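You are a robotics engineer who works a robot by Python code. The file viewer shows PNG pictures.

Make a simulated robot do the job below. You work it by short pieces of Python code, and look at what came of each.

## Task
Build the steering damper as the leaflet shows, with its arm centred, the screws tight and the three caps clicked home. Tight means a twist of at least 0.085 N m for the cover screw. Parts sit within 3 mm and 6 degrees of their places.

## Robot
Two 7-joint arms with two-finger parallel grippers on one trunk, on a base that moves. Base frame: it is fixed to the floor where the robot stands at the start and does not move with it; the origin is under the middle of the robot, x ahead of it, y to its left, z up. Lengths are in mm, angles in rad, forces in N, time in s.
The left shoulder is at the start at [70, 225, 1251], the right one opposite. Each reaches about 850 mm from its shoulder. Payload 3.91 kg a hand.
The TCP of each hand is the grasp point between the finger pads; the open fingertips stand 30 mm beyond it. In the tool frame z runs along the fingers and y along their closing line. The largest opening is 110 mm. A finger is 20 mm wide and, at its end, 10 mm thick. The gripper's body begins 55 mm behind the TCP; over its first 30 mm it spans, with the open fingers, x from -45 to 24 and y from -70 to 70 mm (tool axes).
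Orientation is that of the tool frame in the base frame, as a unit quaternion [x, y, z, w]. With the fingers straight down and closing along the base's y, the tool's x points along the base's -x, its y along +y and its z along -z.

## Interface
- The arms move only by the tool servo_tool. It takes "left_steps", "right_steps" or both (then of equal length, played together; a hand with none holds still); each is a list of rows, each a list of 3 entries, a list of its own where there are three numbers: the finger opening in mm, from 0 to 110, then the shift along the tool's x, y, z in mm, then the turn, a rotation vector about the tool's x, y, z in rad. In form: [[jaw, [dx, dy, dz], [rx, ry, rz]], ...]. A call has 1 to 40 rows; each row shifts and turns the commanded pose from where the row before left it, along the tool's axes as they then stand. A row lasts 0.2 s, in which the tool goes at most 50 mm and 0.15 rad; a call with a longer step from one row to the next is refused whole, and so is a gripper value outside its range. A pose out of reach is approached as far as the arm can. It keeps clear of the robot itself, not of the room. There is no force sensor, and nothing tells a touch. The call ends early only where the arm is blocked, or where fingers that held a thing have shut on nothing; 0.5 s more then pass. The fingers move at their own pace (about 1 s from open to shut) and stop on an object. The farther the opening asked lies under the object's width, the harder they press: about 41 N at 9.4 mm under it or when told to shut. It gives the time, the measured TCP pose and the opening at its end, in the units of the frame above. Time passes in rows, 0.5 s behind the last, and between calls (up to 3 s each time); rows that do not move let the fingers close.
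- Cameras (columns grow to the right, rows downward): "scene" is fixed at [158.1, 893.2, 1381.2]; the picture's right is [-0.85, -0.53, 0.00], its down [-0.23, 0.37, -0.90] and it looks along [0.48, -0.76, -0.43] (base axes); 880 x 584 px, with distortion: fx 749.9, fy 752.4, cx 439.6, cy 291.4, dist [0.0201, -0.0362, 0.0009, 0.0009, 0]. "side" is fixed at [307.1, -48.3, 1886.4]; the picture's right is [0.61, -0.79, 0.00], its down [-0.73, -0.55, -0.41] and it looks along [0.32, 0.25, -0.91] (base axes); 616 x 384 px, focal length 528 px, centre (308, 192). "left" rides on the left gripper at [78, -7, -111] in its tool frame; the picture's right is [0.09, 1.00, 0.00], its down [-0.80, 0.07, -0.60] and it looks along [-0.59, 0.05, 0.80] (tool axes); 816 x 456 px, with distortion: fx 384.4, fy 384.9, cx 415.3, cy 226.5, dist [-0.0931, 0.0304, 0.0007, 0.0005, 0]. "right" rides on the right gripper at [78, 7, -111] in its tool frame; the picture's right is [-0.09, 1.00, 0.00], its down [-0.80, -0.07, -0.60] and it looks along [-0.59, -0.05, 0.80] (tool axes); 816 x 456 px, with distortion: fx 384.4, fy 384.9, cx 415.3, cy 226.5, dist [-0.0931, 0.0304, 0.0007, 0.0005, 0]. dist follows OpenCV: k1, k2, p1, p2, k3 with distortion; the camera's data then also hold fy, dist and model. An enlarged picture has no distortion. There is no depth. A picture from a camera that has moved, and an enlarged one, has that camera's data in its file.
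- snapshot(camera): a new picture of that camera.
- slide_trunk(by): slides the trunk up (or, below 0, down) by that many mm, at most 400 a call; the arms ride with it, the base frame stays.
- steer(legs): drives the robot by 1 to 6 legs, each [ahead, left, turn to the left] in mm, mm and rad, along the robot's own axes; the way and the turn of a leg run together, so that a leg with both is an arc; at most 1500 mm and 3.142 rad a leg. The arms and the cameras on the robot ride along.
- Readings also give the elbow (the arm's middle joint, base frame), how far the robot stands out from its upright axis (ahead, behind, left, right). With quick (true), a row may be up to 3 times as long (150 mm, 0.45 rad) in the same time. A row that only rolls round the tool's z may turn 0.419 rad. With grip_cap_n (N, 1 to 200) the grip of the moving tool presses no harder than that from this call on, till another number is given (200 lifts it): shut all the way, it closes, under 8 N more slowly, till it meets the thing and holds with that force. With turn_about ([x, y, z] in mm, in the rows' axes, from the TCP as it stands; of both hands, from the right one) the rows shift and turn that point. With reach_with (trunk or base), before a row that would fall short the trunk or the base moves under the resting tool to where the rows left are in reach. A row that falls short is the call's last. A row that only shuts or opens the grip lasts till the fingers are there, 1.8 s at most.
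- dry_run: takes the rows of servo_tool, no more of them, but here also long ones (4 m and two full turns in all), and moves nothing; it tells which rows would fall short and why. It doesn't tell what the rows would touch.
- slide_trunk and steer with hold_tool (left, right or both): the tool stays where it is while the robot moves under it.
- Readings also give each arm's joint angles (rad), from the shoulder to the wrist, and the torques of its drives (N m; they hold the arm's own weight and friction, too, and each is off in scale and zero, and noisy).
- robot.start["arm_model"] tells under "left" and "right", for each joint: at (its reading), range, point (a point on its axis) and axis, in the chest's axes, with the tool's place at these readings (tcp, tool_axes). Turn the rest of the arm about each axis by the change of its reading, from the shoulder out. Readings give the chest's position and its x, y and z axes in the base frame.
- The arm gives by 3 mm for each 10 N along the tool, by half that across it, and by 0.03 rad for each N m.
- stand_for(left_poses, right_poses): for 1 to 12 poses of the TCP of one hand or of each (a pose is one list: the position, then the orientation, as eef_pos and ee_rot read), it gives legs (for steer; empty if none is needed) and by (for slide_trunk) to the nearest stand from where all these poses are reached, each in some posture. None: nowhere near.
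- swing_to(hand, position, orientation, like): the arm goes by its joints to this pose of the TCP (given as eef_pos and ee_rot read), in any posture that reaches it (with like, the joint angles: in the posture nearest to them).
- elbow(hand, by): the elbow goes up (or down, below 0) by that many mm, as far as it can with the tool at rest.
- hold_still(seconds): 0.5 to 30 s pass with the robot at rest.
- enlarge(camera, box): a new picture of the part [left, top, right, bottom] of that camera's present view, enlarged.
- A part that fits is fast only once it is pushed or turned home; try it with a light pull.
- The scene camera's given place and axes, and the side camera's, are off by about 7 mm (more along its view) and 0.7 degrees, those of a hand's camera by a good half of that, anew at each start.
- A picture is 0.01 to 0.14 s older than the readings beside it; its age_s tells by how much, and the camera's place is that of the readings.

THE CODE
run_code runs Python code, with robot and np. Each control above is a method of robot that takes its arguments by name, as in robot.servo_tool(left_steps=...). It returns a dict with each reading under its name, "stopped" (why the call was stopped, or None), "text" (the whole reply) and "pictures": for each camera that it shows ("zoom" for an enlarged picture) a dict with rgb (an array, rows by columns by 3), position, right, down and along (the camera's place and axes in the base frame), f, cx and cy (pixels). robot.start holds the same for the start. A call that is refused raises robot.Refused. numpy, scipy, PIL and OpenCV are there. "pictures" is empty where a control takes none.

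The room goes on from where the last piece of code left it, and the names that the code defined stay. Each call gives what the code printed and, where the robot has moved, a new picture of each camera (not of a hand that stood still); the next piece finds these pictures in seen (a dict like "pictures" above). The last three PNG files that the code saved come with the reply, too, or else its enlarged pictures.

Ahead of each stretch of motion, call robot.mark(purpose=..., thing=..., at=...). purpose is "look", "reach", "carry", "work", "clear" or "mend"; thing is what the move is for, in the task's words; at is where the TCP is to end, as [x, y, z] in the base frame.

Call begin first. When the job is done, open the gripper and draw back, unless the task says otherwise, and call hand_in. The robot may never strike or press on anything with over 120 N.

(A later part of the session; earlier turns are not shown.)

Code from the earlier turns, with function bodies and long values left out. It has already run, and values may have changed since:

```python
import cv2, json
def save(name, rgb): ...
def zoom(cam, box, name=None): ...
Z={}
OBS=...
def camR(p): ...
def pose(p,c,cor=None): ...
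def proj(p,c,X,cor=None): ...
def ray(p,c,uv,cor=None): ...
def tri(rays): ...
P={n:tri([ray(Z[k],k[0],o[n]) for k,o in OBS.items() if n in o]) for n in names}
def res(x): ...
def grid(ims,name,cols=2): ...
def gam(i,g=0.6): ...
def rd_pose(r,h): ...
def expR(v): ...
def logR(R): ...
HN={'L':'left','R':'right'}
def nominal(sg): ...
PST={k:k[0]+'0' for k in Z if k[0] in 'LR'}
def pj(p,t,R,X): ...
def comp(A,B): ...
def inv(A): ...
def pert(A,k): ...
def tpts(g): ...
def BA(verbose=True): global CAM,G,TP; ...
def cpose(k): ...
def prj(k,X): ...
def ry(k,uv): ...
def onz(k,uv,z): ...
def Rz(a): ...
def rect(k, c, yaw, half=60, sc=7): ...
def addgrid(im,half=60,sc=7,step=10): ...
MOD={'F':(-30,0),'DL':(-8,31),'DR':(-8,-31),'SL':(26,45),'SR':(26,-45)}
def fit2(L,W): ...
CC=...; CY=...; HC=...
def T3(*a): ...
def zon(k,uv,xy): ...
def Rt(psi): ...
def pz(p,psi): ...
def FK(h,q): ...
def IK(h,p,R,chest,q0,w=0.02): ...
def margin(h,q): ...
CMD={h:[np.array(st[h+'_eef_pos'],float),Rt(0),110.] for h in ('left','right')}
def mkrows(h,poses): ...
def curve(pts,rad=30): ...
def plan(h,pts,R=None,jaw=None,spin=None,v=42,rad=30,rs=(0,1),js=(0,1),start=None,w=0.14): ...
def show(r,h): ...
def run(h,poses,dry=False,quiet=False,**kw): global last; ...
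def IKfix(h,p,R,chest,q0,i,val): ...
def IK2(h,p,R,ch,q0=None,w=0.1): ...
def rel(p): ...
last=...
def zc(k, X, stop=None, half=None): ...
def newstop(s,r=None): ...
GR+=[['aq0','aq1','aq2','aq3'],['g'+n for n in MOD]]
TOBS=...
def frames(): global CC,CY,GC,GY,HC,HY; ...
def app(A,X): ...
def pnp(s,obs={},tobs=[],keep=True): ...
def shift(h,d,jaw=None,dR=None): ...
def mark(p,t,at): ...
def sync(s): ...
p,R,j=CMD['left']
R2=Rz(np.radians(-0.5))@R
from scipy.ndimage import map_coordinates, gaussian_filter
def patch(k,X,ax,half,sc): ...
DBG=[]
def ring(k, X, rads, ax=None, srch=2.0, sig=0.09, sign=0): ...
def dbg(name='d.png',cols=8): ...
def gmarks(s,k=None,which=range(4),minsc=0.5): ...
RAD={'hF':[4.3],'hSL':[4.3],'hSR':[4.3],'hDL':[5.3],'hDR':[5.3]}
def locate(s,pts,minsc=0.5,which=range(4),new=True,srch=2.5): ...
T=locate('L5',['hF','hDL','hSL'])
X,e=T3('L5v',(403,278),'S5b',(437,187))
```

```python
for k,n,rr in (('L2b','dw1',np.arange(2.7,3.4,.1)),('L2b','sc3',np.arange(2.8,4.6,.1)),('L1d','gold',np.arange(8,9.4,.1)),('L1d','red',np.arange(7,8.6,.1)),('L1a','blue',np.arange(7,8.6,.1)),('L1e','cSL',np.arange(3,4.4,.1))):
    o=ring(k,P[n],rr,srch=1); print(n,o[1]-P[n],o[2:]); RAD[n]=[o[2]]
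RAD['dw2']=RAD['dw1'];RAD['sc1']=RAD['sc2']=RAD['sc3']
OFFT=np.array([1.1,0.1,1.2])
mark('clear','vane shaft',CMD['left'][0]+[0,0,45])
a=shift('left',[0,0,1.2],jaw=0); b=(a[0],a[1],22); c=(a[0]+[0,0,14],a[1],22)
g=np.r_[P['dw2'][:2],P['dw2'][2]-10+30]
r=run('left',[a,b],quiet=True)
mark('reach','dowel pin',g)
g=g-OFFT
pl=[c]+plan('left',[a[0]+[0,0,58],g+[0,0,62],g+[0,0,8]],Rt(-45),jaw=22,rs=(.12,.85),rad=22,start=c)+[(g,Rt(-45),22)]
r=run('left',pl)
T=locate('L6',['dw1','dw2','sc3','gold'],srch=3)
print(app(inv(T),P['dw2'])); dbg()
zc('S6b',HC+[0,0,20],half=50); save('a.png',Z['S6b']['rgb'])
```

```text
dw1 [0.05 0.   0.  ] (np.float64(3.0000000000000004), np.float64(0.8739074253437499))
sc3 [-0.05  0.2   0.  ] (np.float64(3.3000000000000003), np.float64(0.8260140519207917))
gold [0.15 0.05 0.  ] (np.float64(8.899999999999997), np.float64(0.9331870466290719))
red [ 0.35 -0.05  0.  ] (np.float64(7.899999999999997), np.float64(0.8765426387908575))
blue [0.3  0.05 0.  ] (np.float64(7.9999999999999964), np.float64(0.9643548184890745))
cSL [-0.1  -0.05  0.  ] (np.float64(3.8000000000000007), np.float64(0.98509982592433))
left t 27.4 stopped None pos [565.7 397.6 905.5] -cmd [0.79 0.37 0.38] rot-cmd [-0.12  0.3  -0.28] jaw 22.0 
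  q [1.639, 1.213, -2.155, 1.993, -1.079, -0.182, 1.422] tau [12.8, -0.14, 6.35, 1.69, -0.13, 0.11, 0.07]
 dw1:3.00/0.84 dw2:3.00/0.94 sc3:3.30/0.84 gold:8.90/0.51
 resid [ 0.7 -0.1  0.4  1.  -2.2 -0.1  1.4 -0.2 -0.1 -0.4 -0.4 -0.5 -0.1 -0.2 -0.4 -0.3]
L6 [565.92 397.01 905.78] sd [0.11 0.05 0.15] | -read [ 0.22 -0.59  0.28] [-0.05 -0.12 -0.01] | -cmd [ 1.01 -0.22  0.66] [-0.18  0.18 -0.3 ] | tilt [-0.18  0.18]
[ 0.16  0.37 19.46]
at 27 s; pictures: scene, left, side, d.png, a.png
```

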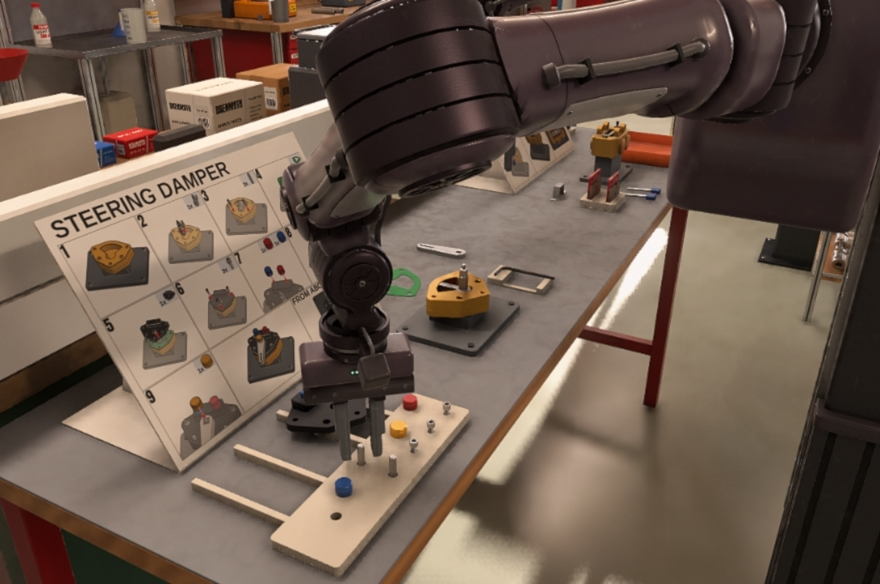

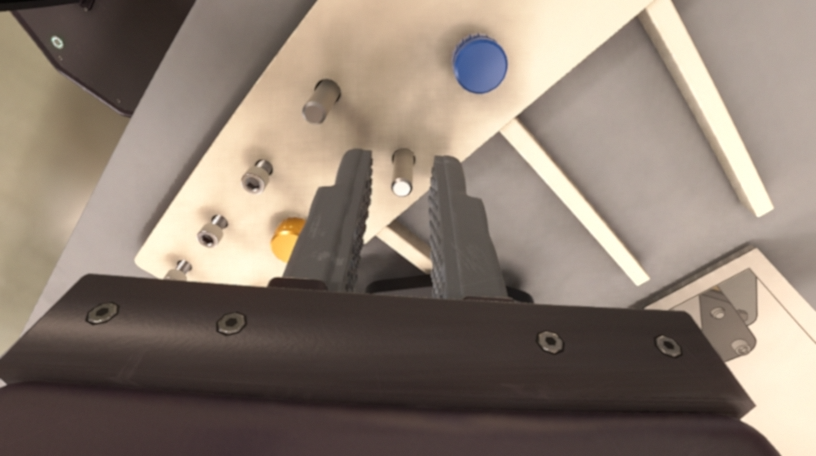

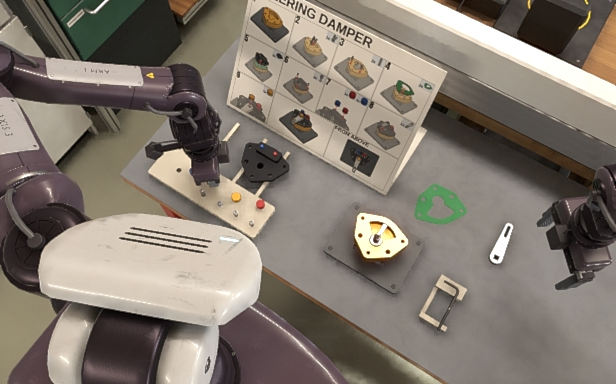

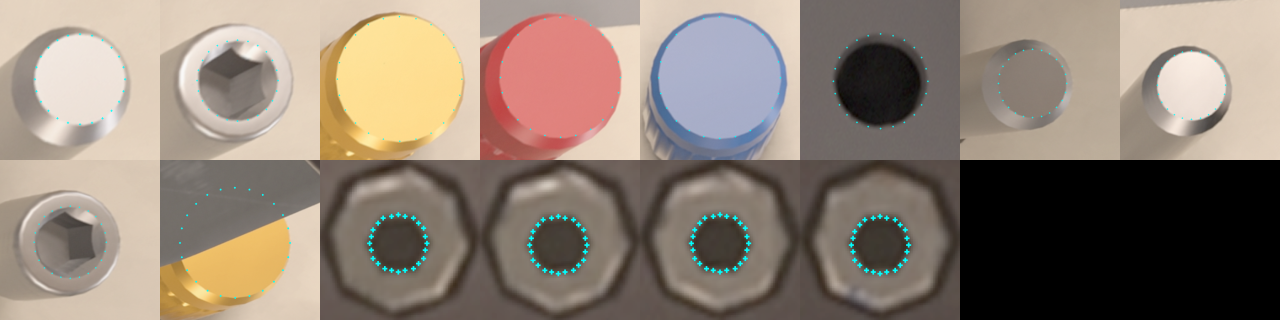

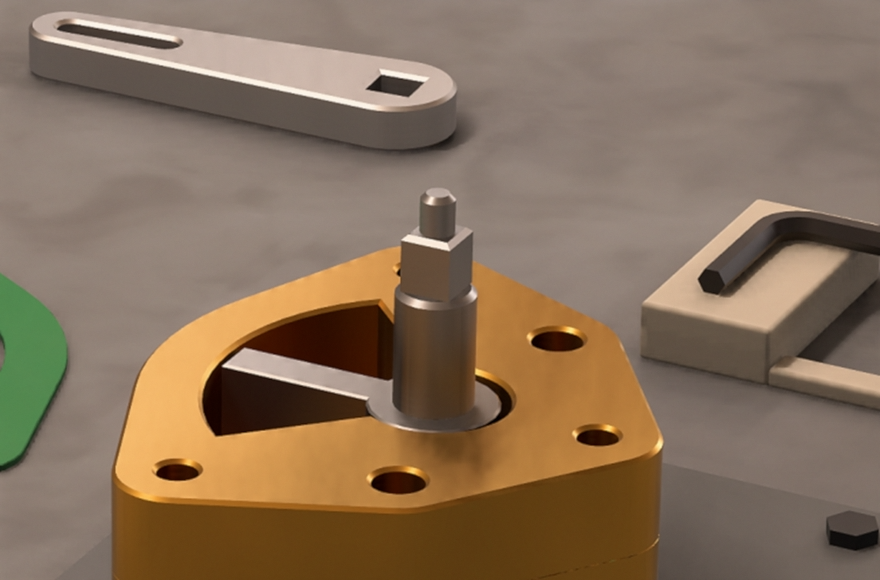

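```python
r=run('left',[shift('left',[0,0,0],jaw=0)])
mark('carry','dowel pin',P['hDR']+[0,0,34])
a=shift('left',[0,0,10]); tg=P['hDR']+[0,0,58]
pl=[a]+plan('left',[a[0]+[0,0,60],tg+[-8,0,50],tg],Rt(-75),rs=(.1,.9),rad=25,start=a)
r=run('left',pl)
T=locate('L7',['hF','hDL','hSL','hDR'])
zc('L7d',app(T,[0,0,19.5]),'L7'); o=ring('L7d',app(T,[0,0,19.46]),[3.0]); print('dowel top',o[1]-P['hDR'],app(inv(T),o[1]))
grid([Z['L7d']['rgb'],zc('S7b',P['hDR']+[0,0,15],half=40)],'a.png'); dbg()
```

```text
left t 28.4 stopped None pos [566.1 397.3 905.9] -cmd [1.19 0.07 0.78] rot-cmd [-0.12  0.3  -0.28] jaw 6.5 
  q [1.641, 1.211, -2.154, 1.991, -1.08, -0.178, 1.424] tau [12.31, 0.27, 6.11, 2.05, -0.04, 0.01, 0.05]
left t 32.4 stopped None pos [643.5  11.6 964.4] -cmd [ 0.96 -0.34 -1.28] rot-cmd [-0.15  0.55 -0.21] jaw 6.5 
  q [1.71, -0.051, -1.988, 1.534, -1.148, 0.159, 1.765] tau [19.18, 1.8, 6.71, 0.04, -0.1, 0.06, 0.03]
 hF:4.30/0.70 hDL:5.30/0.60 hSL:4.30/0.26 hDR:5.30/0.44
 resid [ 0.1 -0.1  0.3 -0.  -0.4  0.3 -0.4  0.2 -0.4 -0.1 -0.4 -0.2]
L7 [642.59  11.6  965.72] sd [0.15 0.1  0.21] | -read [-0.91 -0.    1.32] [ 0.11 -0.14 -0.04] | -cmd [ 0.05 -0.34  0.04] [-0.04  0.41 -0.24] | tilt [-0.04  0.41]
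dowel top [-0.44  0.59 38.58] [ 1.01 -0.1  19.46]
at 32 s; pictures: scene, left, side, a.png, d.png
```

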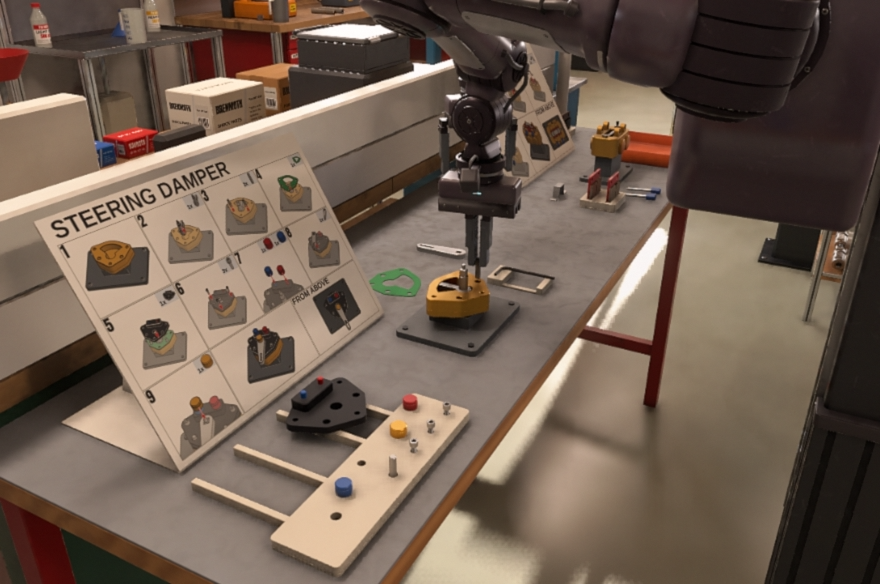

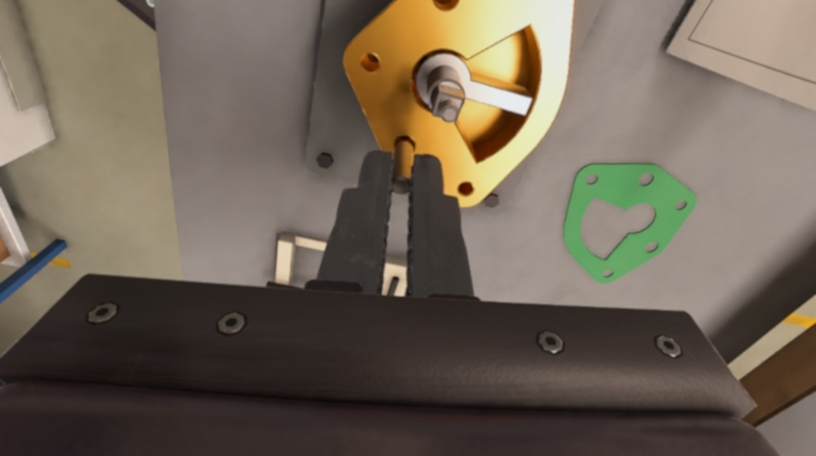

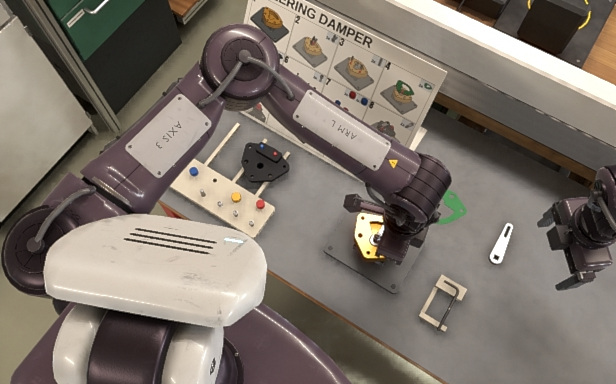

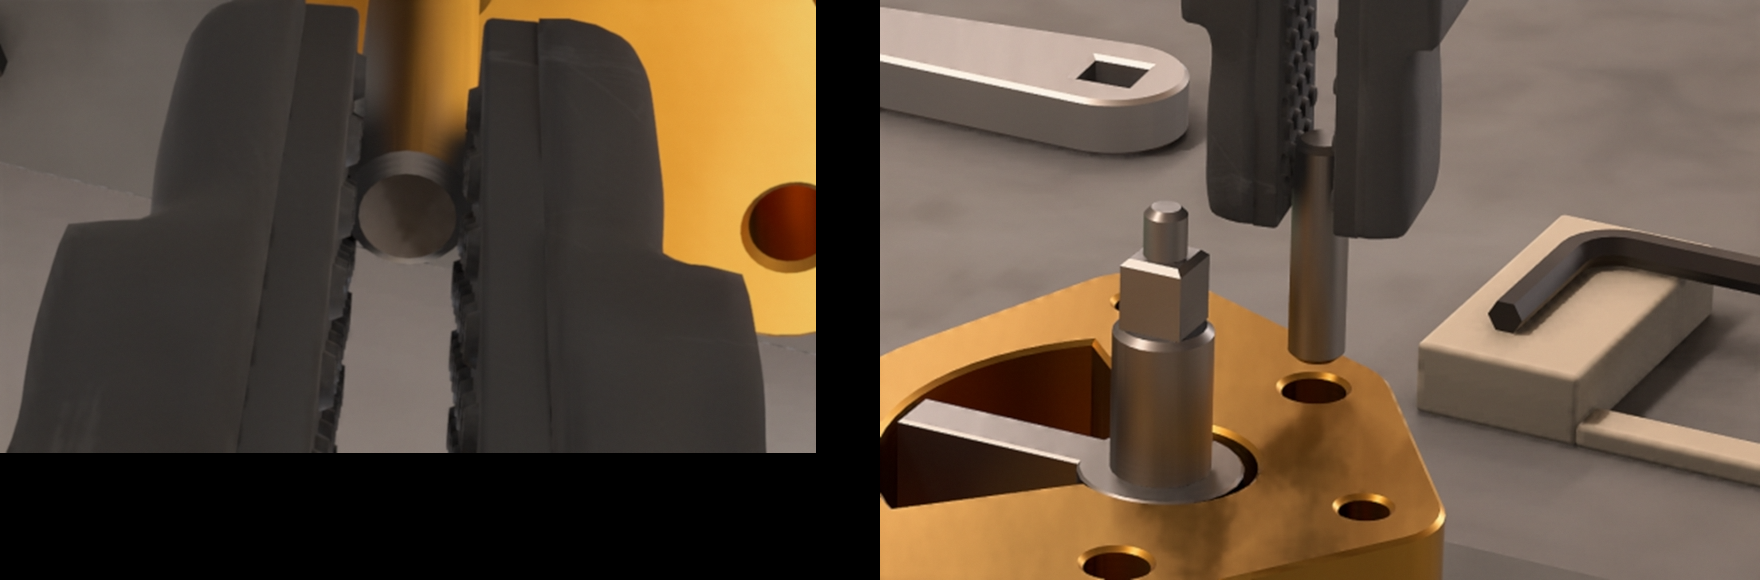

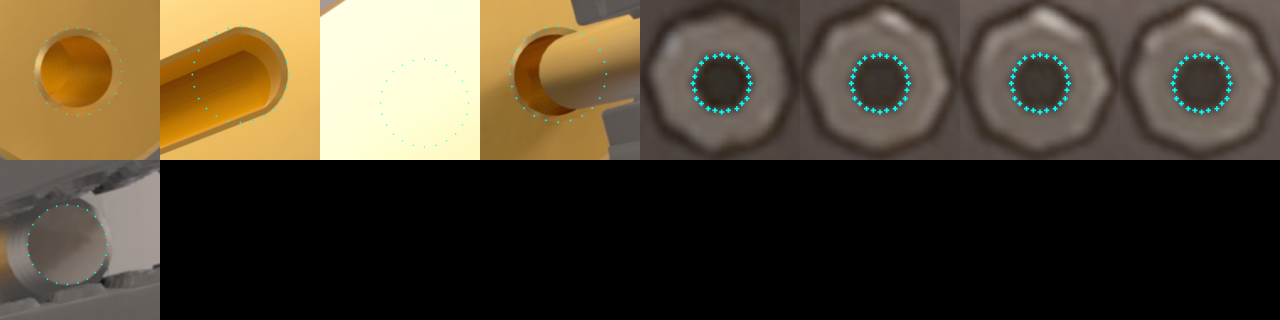

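```python
def forget(s):
    global TOBS
    for k in [k for k in OBS if PST.get(k)==s]: OBS.pop(k)
    TOBS=[t for t in TOBS if t[1]!=s]
RAD.update({'gF':[4.0],'gSL':[4.0],'gSR':[4.0],'gDL':[5.0],'gDR':[5.0]})
for n,k in (('gSR','L4g'),('gDR','L4g')): o=ring(k,P[n],np.arange(3.6,5.6,.1),srch=.6); print(n,o[1]-P[n],o[2:]); DBG.pop()
forget('L7'); T=locate('L7',['hF','hSR','hDR','gDR'],minsc=0.4)
o=ring('L7d',app(T,[0,0,19.46]),[3.0]); X,e=T3('L7d',o[0],'S7b',(440,138)); print('top',X-P['hDR'],e,app(inv(T),X))
print('bottom',np.array(zon('S7b',(409,346),X)),np.array(zon('S7b',(465,347),X)),np.array(zon('S7b',(437,347),P['hDR'])))
DBG.clear()
for L in (29,31,33):
    o=ring('L7hDR',X-[0,0,L],[4.0],srch=1.3); print(L,o[1]-P['hDR'],o[3])
dbg()
save('a.png',cv2.resize(gam(Z['S7b']['rgb'])[110:420,360:520],None,fx=2.5,fy=2.5,interpolation=cv2.INTER_CUBIC))
```

```text
gSR [ 0.15 -0.25  0.  ] (np.float64(4.0), np.float64(0.7811526364199735))
gDR [ 0.15 -0.1   0.  ] (np.float64(5.000000000000002), np.float64(0.8106121380948235))
 hF:4.30/0.71 hSR:4.30/0.95 hDR:5.30/0.45 gDR:5.00/0.88
 resid [ 0.4  0.5  0.1  1.3  0.  -1.6 -0.  -0.5 -0.3  0.2 -0.3  0.2 -0.4  0.1 -0.5  0.1]
L7 [642.63  11.61 965.66] sd [0.13 0.06 0.14] | -read [-0.87  0.01  1.26] [ 0.16 -0.12  0.06] | -cmd [ 0.09 -0.33 -0.02] [ 0.01  0.43 -0.15] | tilt [0.01 0.43]
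top [-0.25  0.6  38.28] [0.16 0.16] [ 0.94  0.05 19.7 ]
bottom [914.28   3.57] [914.39  -4.21] [913.95  -0.24]
29 [-0.75  1.8   9.28] 0.5214392720391647
31 [-0.5   1.    7.28] 0.5325084532974151
33 [-0.3   0.15  5.28] 0.5277842908164883
at 32 s; pictures: d.png, a.png
```

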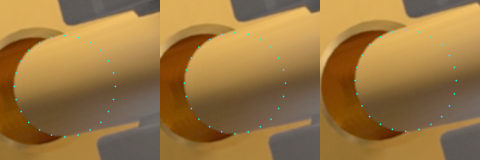

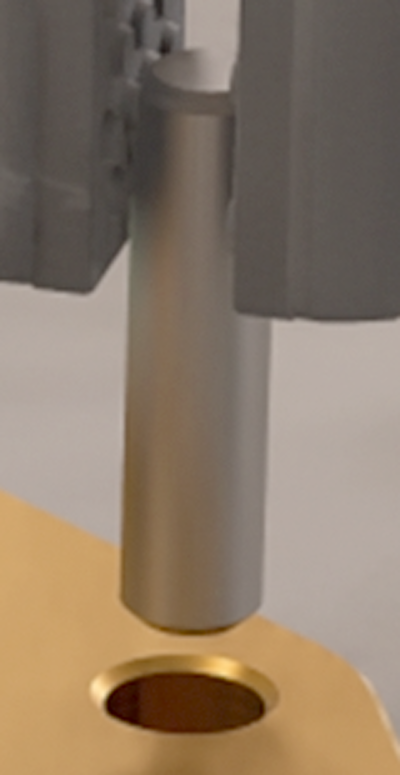

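```python
sync('L7'); p,R,j=CMD['left']
mark('work','dowel pin',p+[0.2,-0.55,-24])
r=run('left',[(p+[0.2,-0.55,-d],R,0) for d in (2,5,8,12,16,20,23,26)])
T=locate('L8',['hF','hSR','gDR'],minsc=0.4)
zc('L8d',app(T,[0,0,19.5]),'L8'); o=ring('L8d',app(T,[0.94,0,19.7]),[3.0]); print('dowel top',o[1]-P['hDR'],app(inv(T),o[1])); DBG.clear()
```

```text
left t 34.3 stopped None pos [643.2  11.2 941.4] -cmd [0.37 0.14 1.74] rot-cmd [-0.23  0.03 -0.06] jaw 6.4 
  q [1.662, -0.063, -2.021, 1.496, -1.117, 0.127, 1.744] tau [16.44, 1.91, 4.29, -0.43, -0.64, -0.41, -0.01]
 hF:4.30/0.80 hSR:4.30/0.80 gDR:5.00/0.87
 resid [ 0.5 -0.1 -0.9  0.4  0.5 -0.3  0.3 -0.  -0.   0.  -0.1 -0.1 -0.1 -0. ]
L8 [643.48  11.58 942.31] sd [0.1  0.06 0.13] | -read [0.28 0.38 0.91] [ 0.05 -0.08  0.02] | -cmd [0.65 0.52 2.66] [-0.18 -0.06 -0.04] | tilt [-0.17  0.38]
dowel top [ 0.52  0.39 14.93] [ 0.86 -0.07 19.7 ]
at 34 s; pictures: scene, left, side, 142_zoom.png, 143_zoom.png, 144_zoom.png
```

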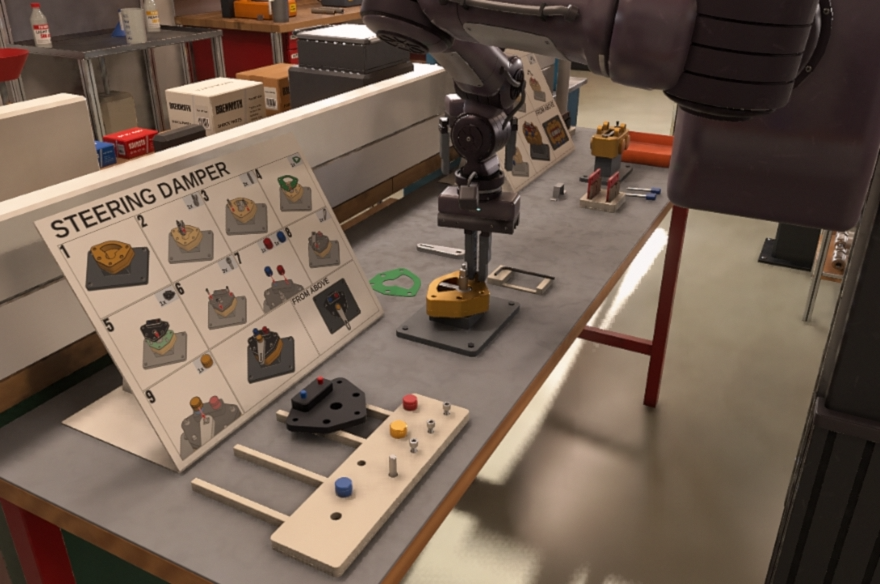

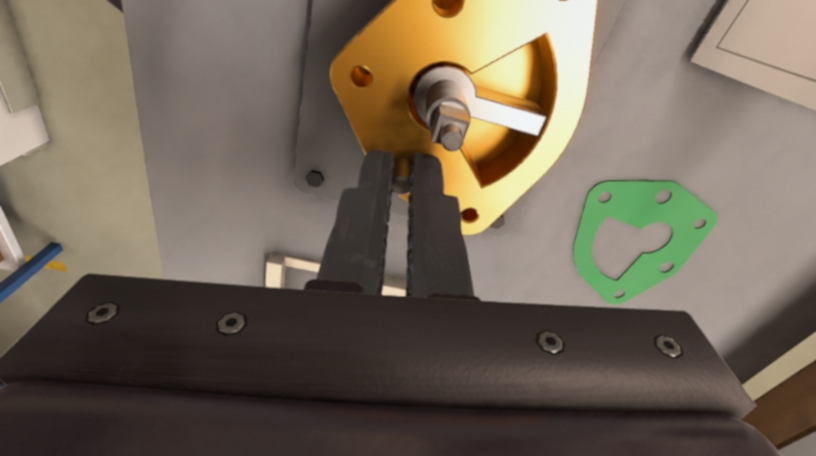

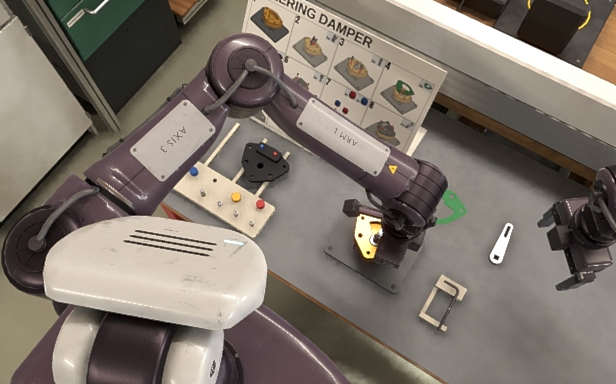

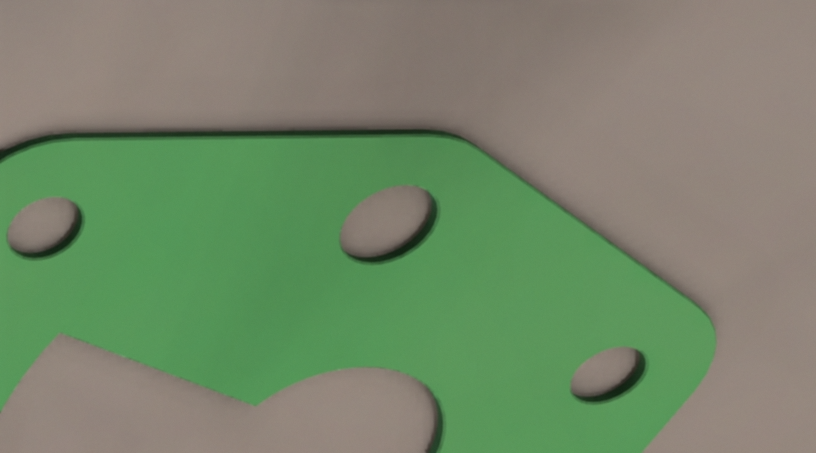

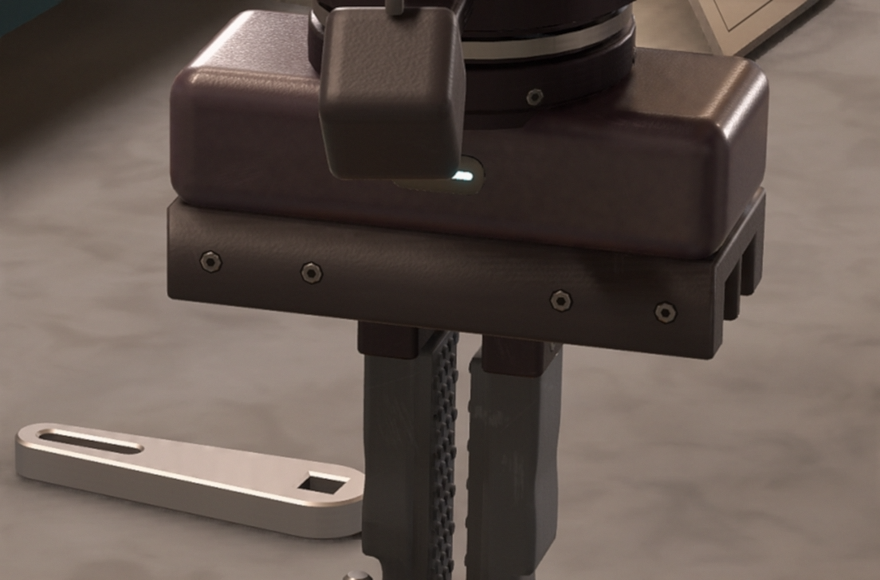

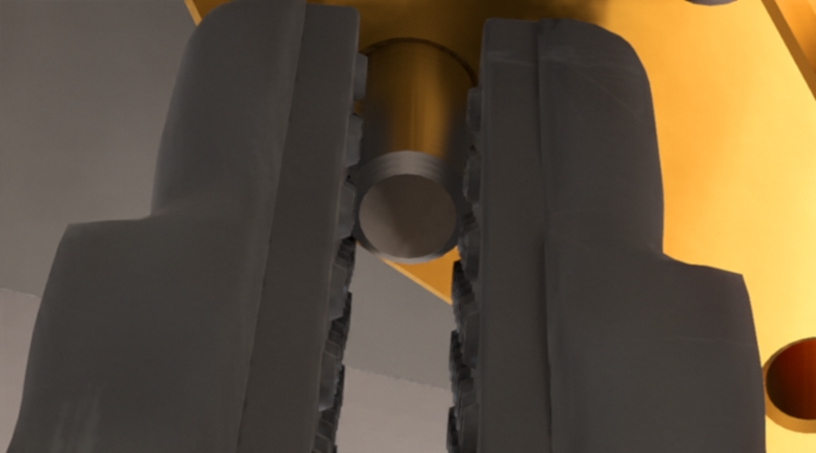

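```python
OFFT=np.array([0.9,0.1,0.7])
mark('clear','dowel pin',CMD['left'][0]+[0,0,55])
a=shift('left',[0.2,0.2,2.3],jaw=0); b=(a[0],a[1],18); c=(a[0]+[0,0,14],a[1],18)
r=run('left',[a,b],quiet=True)
g=P['dw1']+[0,0,20]; mark('reach','dowel pin',g); g=g-OFFT
r=run('left',[c]+plan('left',[a[0]+[0,0,62],g+[0,0,62],g+[0,0,8]],Rt(-45),rs=(.12,.85),rad=22,start=c)+[(g,Rt(-45),18)])
T=locate('L9',['dw1','sc3','blue','gold'],srch=2.5); e=app(inv(T),P['dw1']); print(e)
if abs(e[0])<1.5 and abs(e[1])<0.8:
    r=run('left',[shift('left',[0,0,0],jaw=0)],quiet=True); print(r['left_gripper_width'])
    mark('carry','dowel pin',P['hDL']+[0,0,35])
    a=shift('left',[0,0,10]); tg=P['hDL']+[0,-0.3,57]
    r=run('left',[a]+plan('left',[a[0]+[0,0,55],tg+[0,0,22],tg],Rt(-75),rs=(.1,.9),rad=22,start=a))
    T=locate('L10',['hF','hSL','gDR','gSR'])
    zc('L10d',app(T,[0,0,35]),'L10'); o=ring('L10d',app(T,[0.5,0,19.7]),[3.0]); print('dowel top',o[1]-P['hDL'],app(inv(T),o[1]))
    o=ring('L10d',o[1]-[0,0,32],[4.0],srch=1.3); print('bottom',o[1]-P['hDL'])
    save('a.png',zc('S10b',P['hDL']+[0,0,15],half=40))
dbg()
```

```text
left t 39.4 stopped None pos [527.4 394.7 906.2] -cmd [2.31 0.77 0.58] rot-cmd [-0.15 -0.06 -0.03] jaw 18.3 
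  q [1.62, 1.326, -2.164, 2.114, -1.08, -0.262, 1.419] tau [9.53, -0.11, 5.94, 2.5, -0.1, -0.03, 0.05]
 dw1:3.00/0.95 sc3:3.30/0.26 blue:8.00/0.98 gold:8.90/0.24
 resid [ 1.2  0.2 -1.1 -0.9 -0.1 -0.4 -0.5  0.1  0.2  0.7  0.1  0.9]
L9 [526.51 394.39 905.51] sd [0.17 0.06 0.23] | -read [-0.89 -0.31 -0.69] [0.08 0.09 0.09] | -cmd [ 1.42  0.45 -0.11] [-0.07  0.02  0.06] | tilt [-0.07  0.02]
[ 0.13 -0.59 19.19]
6.5
left t 43.7 stopped None pos [639.4  73.1 966.2] -cmd [ 1.86 -0.17  1.51] rot-cmd [ 0.04 -0.32 -0.05] jaw 6.5 
  q [1.681, 0.168, -1.951, 1.7, -1.197, 0.052, 1.703] tau [19.09, 1.31, 7.01, 0.46, -0.03, 0.0, 0.08]
 hF:4.30/0.66 hSL:4.30/0.96 gDR:5.00/0.86 gSR:4.00/0.85
 resid [-0.6 -0.2  0.2  0.6  0.1 -0.6  0.5  0.3  0.2 -0.   0.  -0.   0.  -0.3 -0.1 -0.3]
L10 [639.92  73.9  966.15] sd [0.13 0.07 0.13] | -read [ 0.52  0.8  -0.05] [ 0.02 -0.03  0.09] | -cmd [2.39 0.64 1.46] [ 0.07 -0.35  0.04] | tilt [ 0.07 -0.35]
dowel top [ 2.53  0.14 38.76] [-0.21 -0.04 19.7 ]
bottom [2.63 0.44 6.76]
at 44 s; pictures: scene, left, side, a.png, d.png
```

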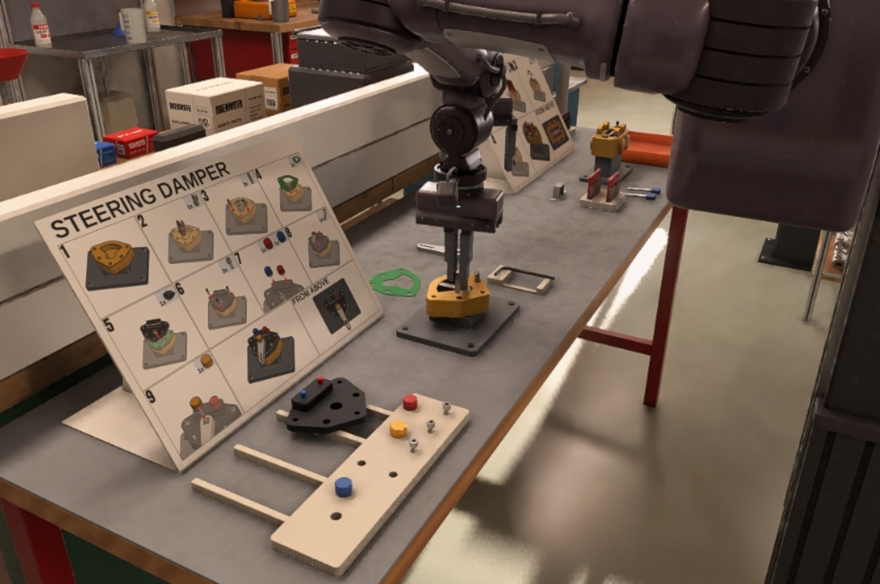

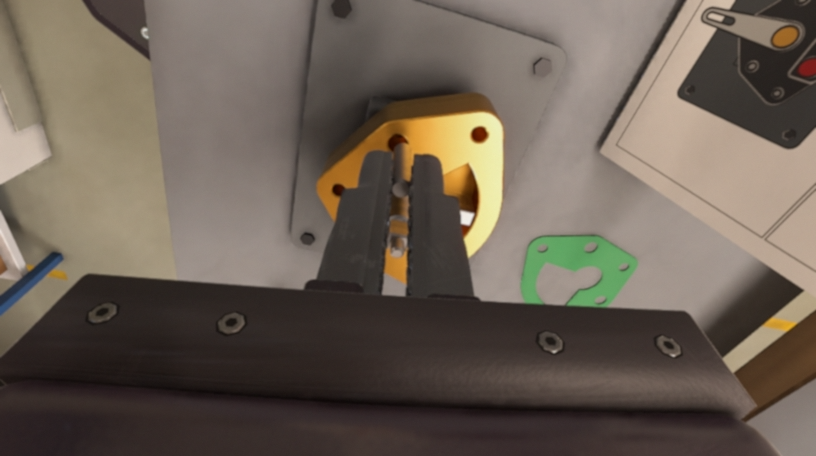

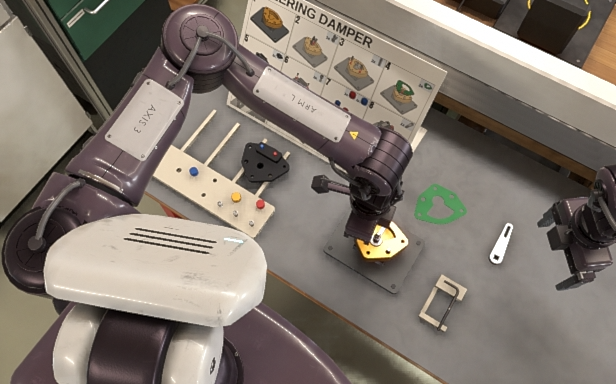

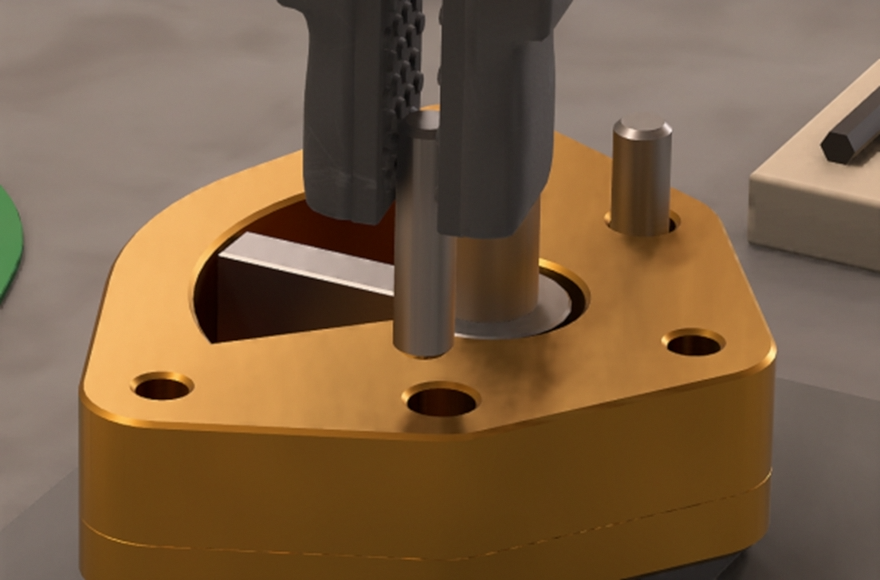

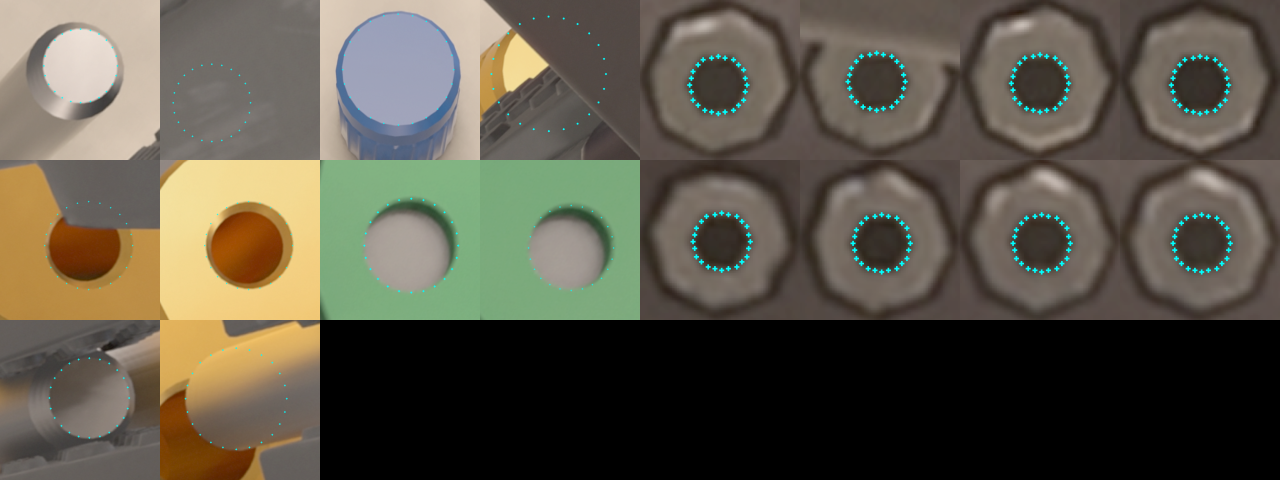

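```python
NS={'L':10,'R':1}
def loc(c,pts,**k):
    NS[c]+=1; s=f'{c}{NS[c]}'; globals()['cur']=s; return locate(s,pts,**k)
tip=app(inv(T),o[1]); sync('L10')
def home_in(c,tip,target,pts,tol=0.45,dz=0,maxit=3,**k):
    # small correcting steps that sink toward the target height; returns what is left
    h=HN[c]; T=TP[f'{c}{NS[c]}']
    for it in range(maxit):
        e=np.asarray(target)-app(T,tip)
        if it: e[2]=-dz
        run(h,[shift(h,e)],quiet=True); T=loc(c,pts,**k); e=np.asarray(target)-app(T,tip); print('  left over',e)
        if np.hypot(*e[:2])<tol: break
    return T,e
T,e=home_in('L',tip,P['hDL']+[0,0,3.2],['hF','hSL','gDR','gSR'],tol=0.8)
if np.hypot(*e[:2])<0.8:
    sync(cur); p,R,j=CMD['left']; D=(app(T,tip)-P['hDL'])[2]+17
    mark('work','dowel pin',p+[0,0,-D])
    r=run('left',[(p+[e[0],e[1],-d],R,0) for d in (2,5,9,13,D-3,D,D+2.6)])
    T=loc('L',['hF','hSL','gDR','gSR']); print('dowel top',app(T,[-0.21,0,19.7])-P['hDL'])
DBG[:]=DBG[-8:]; dbg()
```

```text
hF:4.30/0.51 hSL:4.30/0.96 gDR:5.00/0.89 gSR:4.00/0.85
 resid [-0.7 -0.2  0.4  0.6 -0.2 -0.9  0.6  0.5 -0.  -0.1  0.  -0.1  0.1 -0.1 -0.2 -0.2]
L11 [636.74  73.97 963.33] sd [0.13 0.07 0.13] | -read [ 0.44 -0.33  0.13] [ 0.03 -0.03  0.07] | -cmd [-0.56  0.5   0.75] [ 0.01  0.   -0.02] | tilt [ 0.07 -0.35]
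  left over [ 0.56 -0.51 -0.75]
left t 46.1 stopped None pos [638.   73.4 941.4] -cmd [ 0.7  -0.06  1.61] rot-cmd [-0.17 -0.16 -0.07] jaw 6.5 
  q [1.63, 0.154, -1.981, 1.672, -1.162, 0.007, 1.689] tau [15.01, 0.43, 5.16, 0.73, -0.04, 0.22, 0.0]
 hF:4.30/0.51 hSL:4.30/0.96 gDR:5.00/0.86 gSR:4.00/0.86
 resid [-0.3 -1.  -0.3  1.1  0.7 -0.9 -0.   0.4  0.2  0.3  0.2 -0.1  0.  -0.  -0.1 -0.1]
L12 [637.13  73.51 941.22] sd [0.12 0.06 0.13] | -read [-0.87  0.11 -0.18] [ 0.13 -0.04  0.07] | -cmd [-0.17  0.06  1.43] [-0.04 -0.19 -0.  ] | tilt [ 0.03 -0.54]
dowel top [-0.17 -0.25 13.83]
at 46 s; pictures: scene, left, side, d.png
```

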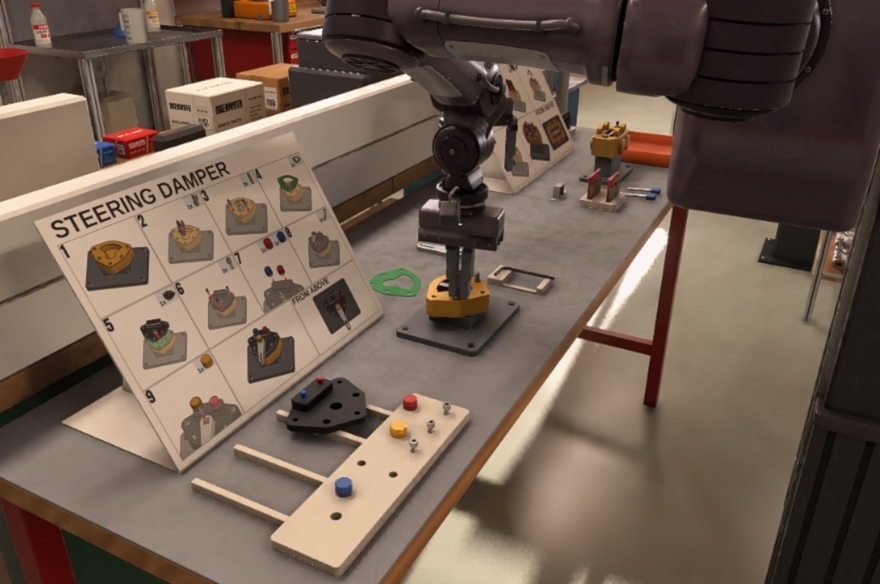

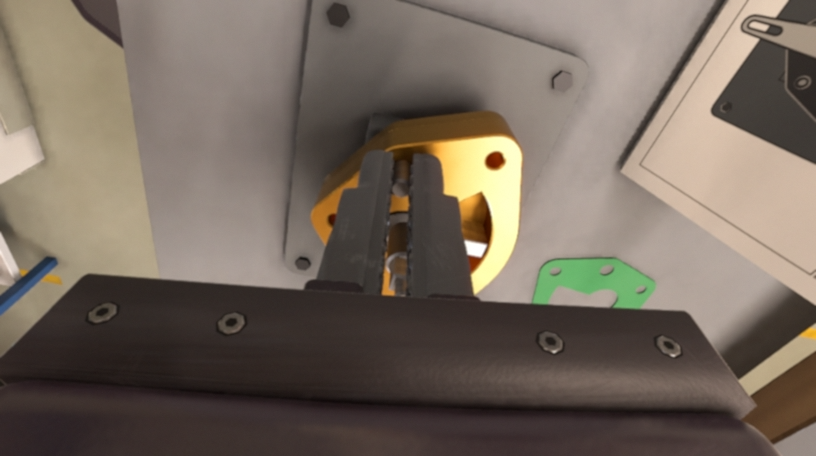

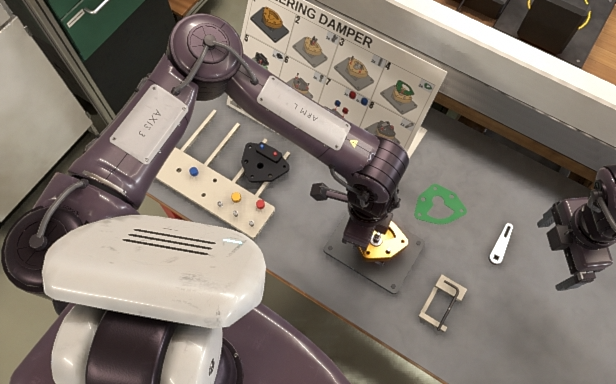

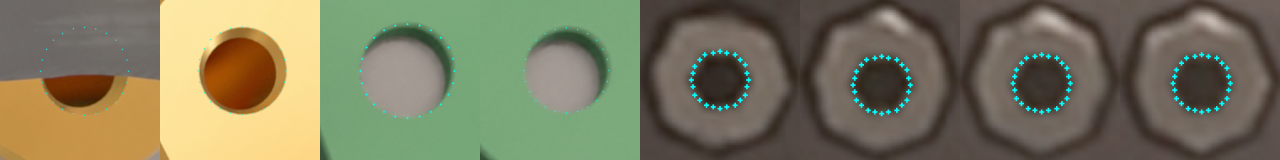

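```python
def run2(pl,pr,dry=False,**kw):
    global last
    n=max(len(pl),len(pr)); pl=pl+[pl[-1]]*(n-len(pl)); pr=pr+[pr[-1]]*(n-len(pr))
    a=dict(left_steps=mkrows('left',pl),right_steps=mkrows('right',pr))
    if dry: r=robot.dry_run(**a); print(n,'rows:',r['text'][:600]); return r
    r=robot.servo_tool(**a,**kw); last=r
    for h,p in (('left',pl),('right',pr)): CMD[h]=[np.array(p[-1][0],float),p[-1][1],p[-1][2]]; show(r,h)
    if r['stopped']: print(r['text'])
    return r
def Lc(C,Y,l): return C+Rz(Y)@np.asarray(l,float)
mark('clear','dowel pin',CMD['left'][0]+[0,0,55])
a=shift('left',[0,0,1.2],jaw=0); b=(a[0],a[1],18); c=(a[0]+[0,0,14],a[1],18)
r=run('left',[a,b],quiet=True)
CMD['right']=[*rd_pose(r,'right'),104.]
gg=Lc(GC,GY,[5.25,0,50]); psg=np.degrees(GY)-90
mark('reach','gasket',gg-[0,0,21])
pl=[c]+plan('left',[a[0]+[0,0,55],Lc(CC,CY,[5.25,0,85])],Rt(np.degrees(CY)-90),jaw=104,js=(.3,1),rs=(.12,.85),rad=22,start=c)
pr=plan('right',[gg+[0,0,80],gg],Rt(psg),v=34,rad=50)
r=run2(pl,pr)
T=loc('R',['gF','gDL','gDR','gSL','gSR'],srch=3)
Z['Rg']=zoom('right',[280,70,580,280]);PST['Rg']=cur
save('a.png',addgrid(rect('Rg',GC,GY,sc=6),sc=6)); save('b.png',zc('S13',HC+[0,0,15],half=40)); DBG.clear()
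```

```text
left t 50.3 stopped None pos [655.  337.4 955.8] -cmd [ 0.84 -2.07 -0.69] rot-cmd [-0.25  0.23  0.2 ] jaw 103.6 
  q [1.813, 0.855, -2.194, 1.831, -1.105, 0.045, 0.942] tau [17.6, -0.75, 6.67, 0.63, -0.04, 0.04, 0.02]
right t 50.3 stopped None pos [814.5 -11.  904.3] -cmd [-1.66  0.13  3.22] rot-cmd [-0.   -0.   -0.16] jaw 104.0 
  q [1.55, 0.187, -2.11, 1.026, -1.08, 0.25, 0.241] tau [18.12, -1.01, 5.01, -2.73, -0.16, 0.0, -0.15]
 gF:4.00/0.28 gDL:5.00/0.25 gDR:5.00/0.28 gSL:4.00/0.28 gSR:4.00/0.30
Traceback (most recent call last):
  File "code41", line 4, in loc
    NS[c]+=1; s=f'{c}{NS[c]}'; globals()['cur']=s; return locate(s,pts,**k)
                                                          ~~~~~~^^^^^^^^^^^
  File "code35", line 23, in locate
    return pnp(s,obs,gmarks(s,which=which))
  File "code27", line 13, in pnp
    o=least_squares(res,np.zeros(6),x_scale=[1,1,1,.005,.005,.005]); res(o.x,True)
  File "code27", line 12, in res
    return np.r_[np.concatenate(r)/1.3,x[:3]/1.5,x[3:]/0.0025]
                 ~~~~~~~~~~~~~~^^^
ValueError: need at least one array to concatenate
at 50 s; pictures: scene, right, left, side, 180_zoom.png, 181_zoom.png, 182_zoom.png
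```

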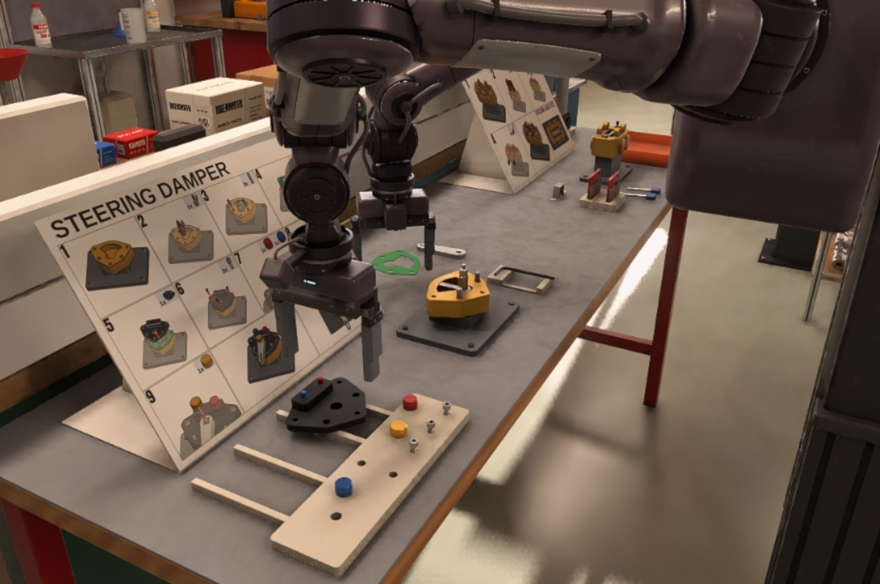

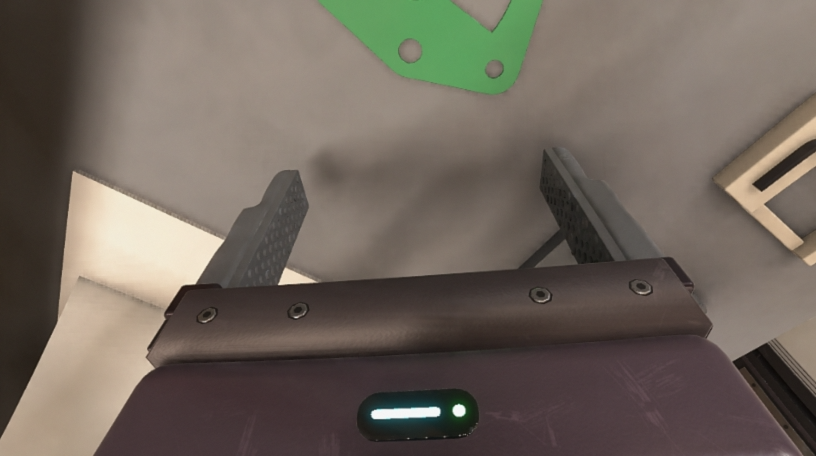

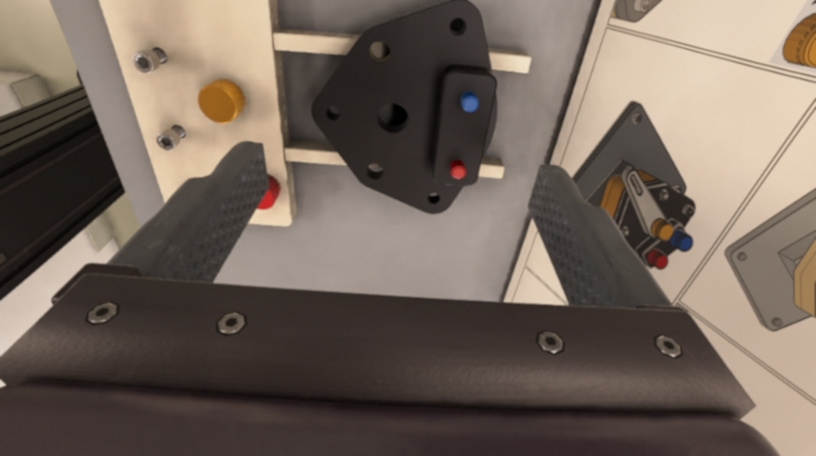

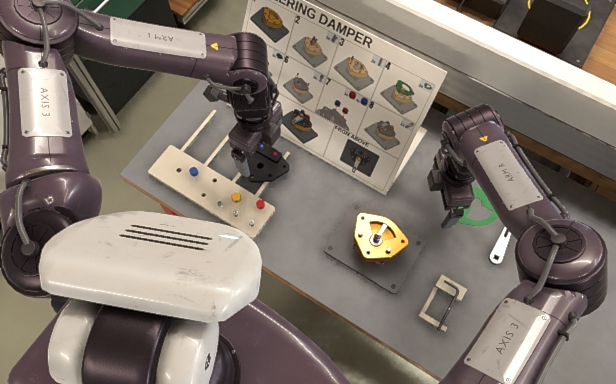

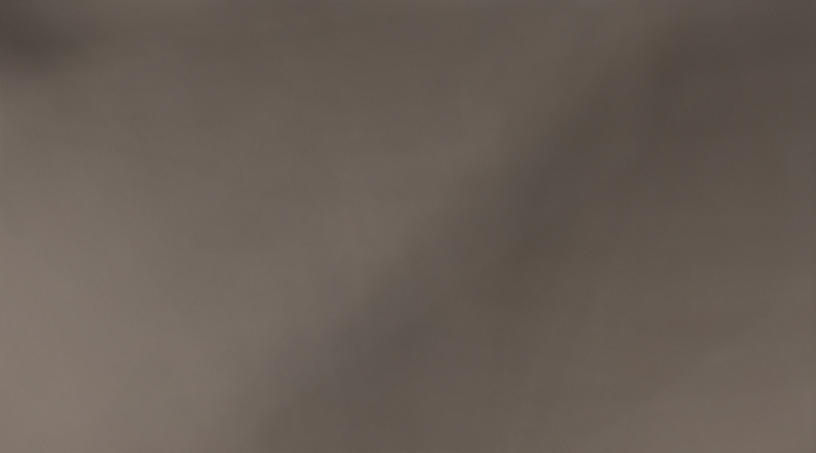

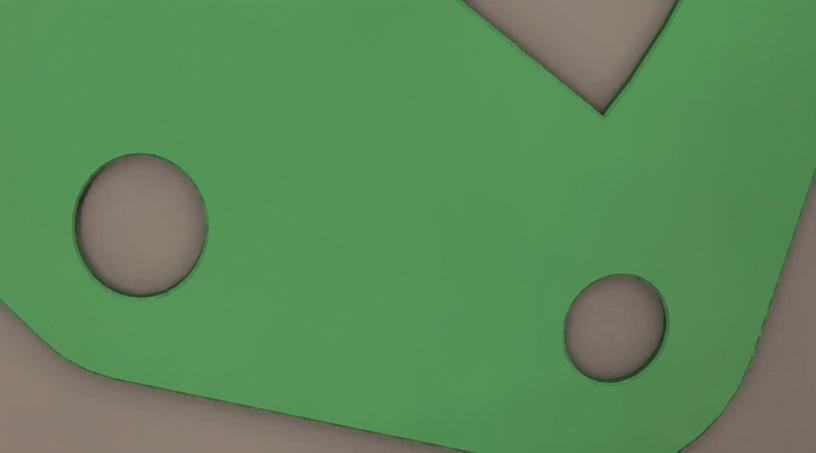

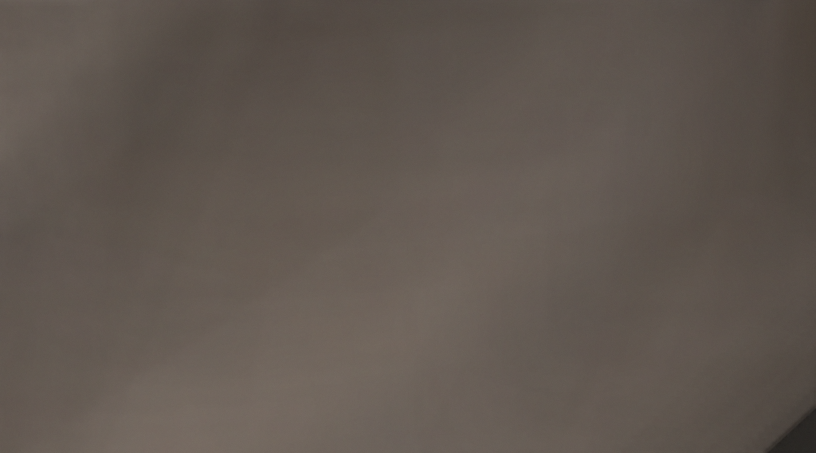

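```python
DBG.clear()
# keep the old gasket marks under other names for the fit
for k,o_ in OBS.items():
    for n in MOD:
        if 'g'+n in o_: o_['og'+n]=o_.pop('g'+n)
for n in MOD: P['og'+n]=P['g'+n].copy()
GR[-1]=['og'+n for n in MOD]
a=onz('R2gSL',(140,226),GC[2]); b=onz('R2gSL',(616,329),GC[2])
t,th,l=fit2([MOD['DR'],MOD['SR']],[a,b]); print(t,np.degrees(th),l, 'moved',t-GC[:2])
GC=np.r_[t,GC[2]];GY=th
for n in MOD: P['g'+n]=Lc(GC,GY,[*MOD[n],0])
save('a.png',zc('S_g2',GC+[-30,-20,0],half=55)); 
for n in MOD:
    o=ring('S_g2',P['g'+n],RAD['g'+n],srch=3,sig=0.2); print(n,o[1]-P['g'+n],o[3])
save('b.png',zc('S13',HC+[0,0,15],half=40)); dbg()
```

```text
[865.57 -73.08] -131.2967909758121 [[ -8.13 -30.94]
 [ 26.13 -45.06]] moved [ 45.58 -65.53]
F [-0.65  0.2   0.  ] 0.4849574250051273
DL [-0.45  0.4   0.  ] 0.8319811617690446
DR [-0.65  0.2   0.  ] 0.8316235319001688
SL [-0.3  0.4  0. ] 0.8030926118645378
SR [-0.55  0.1   0.  ] 0.8088684102804873
at 50 s; pictures: a.png, b.png, d.png
```

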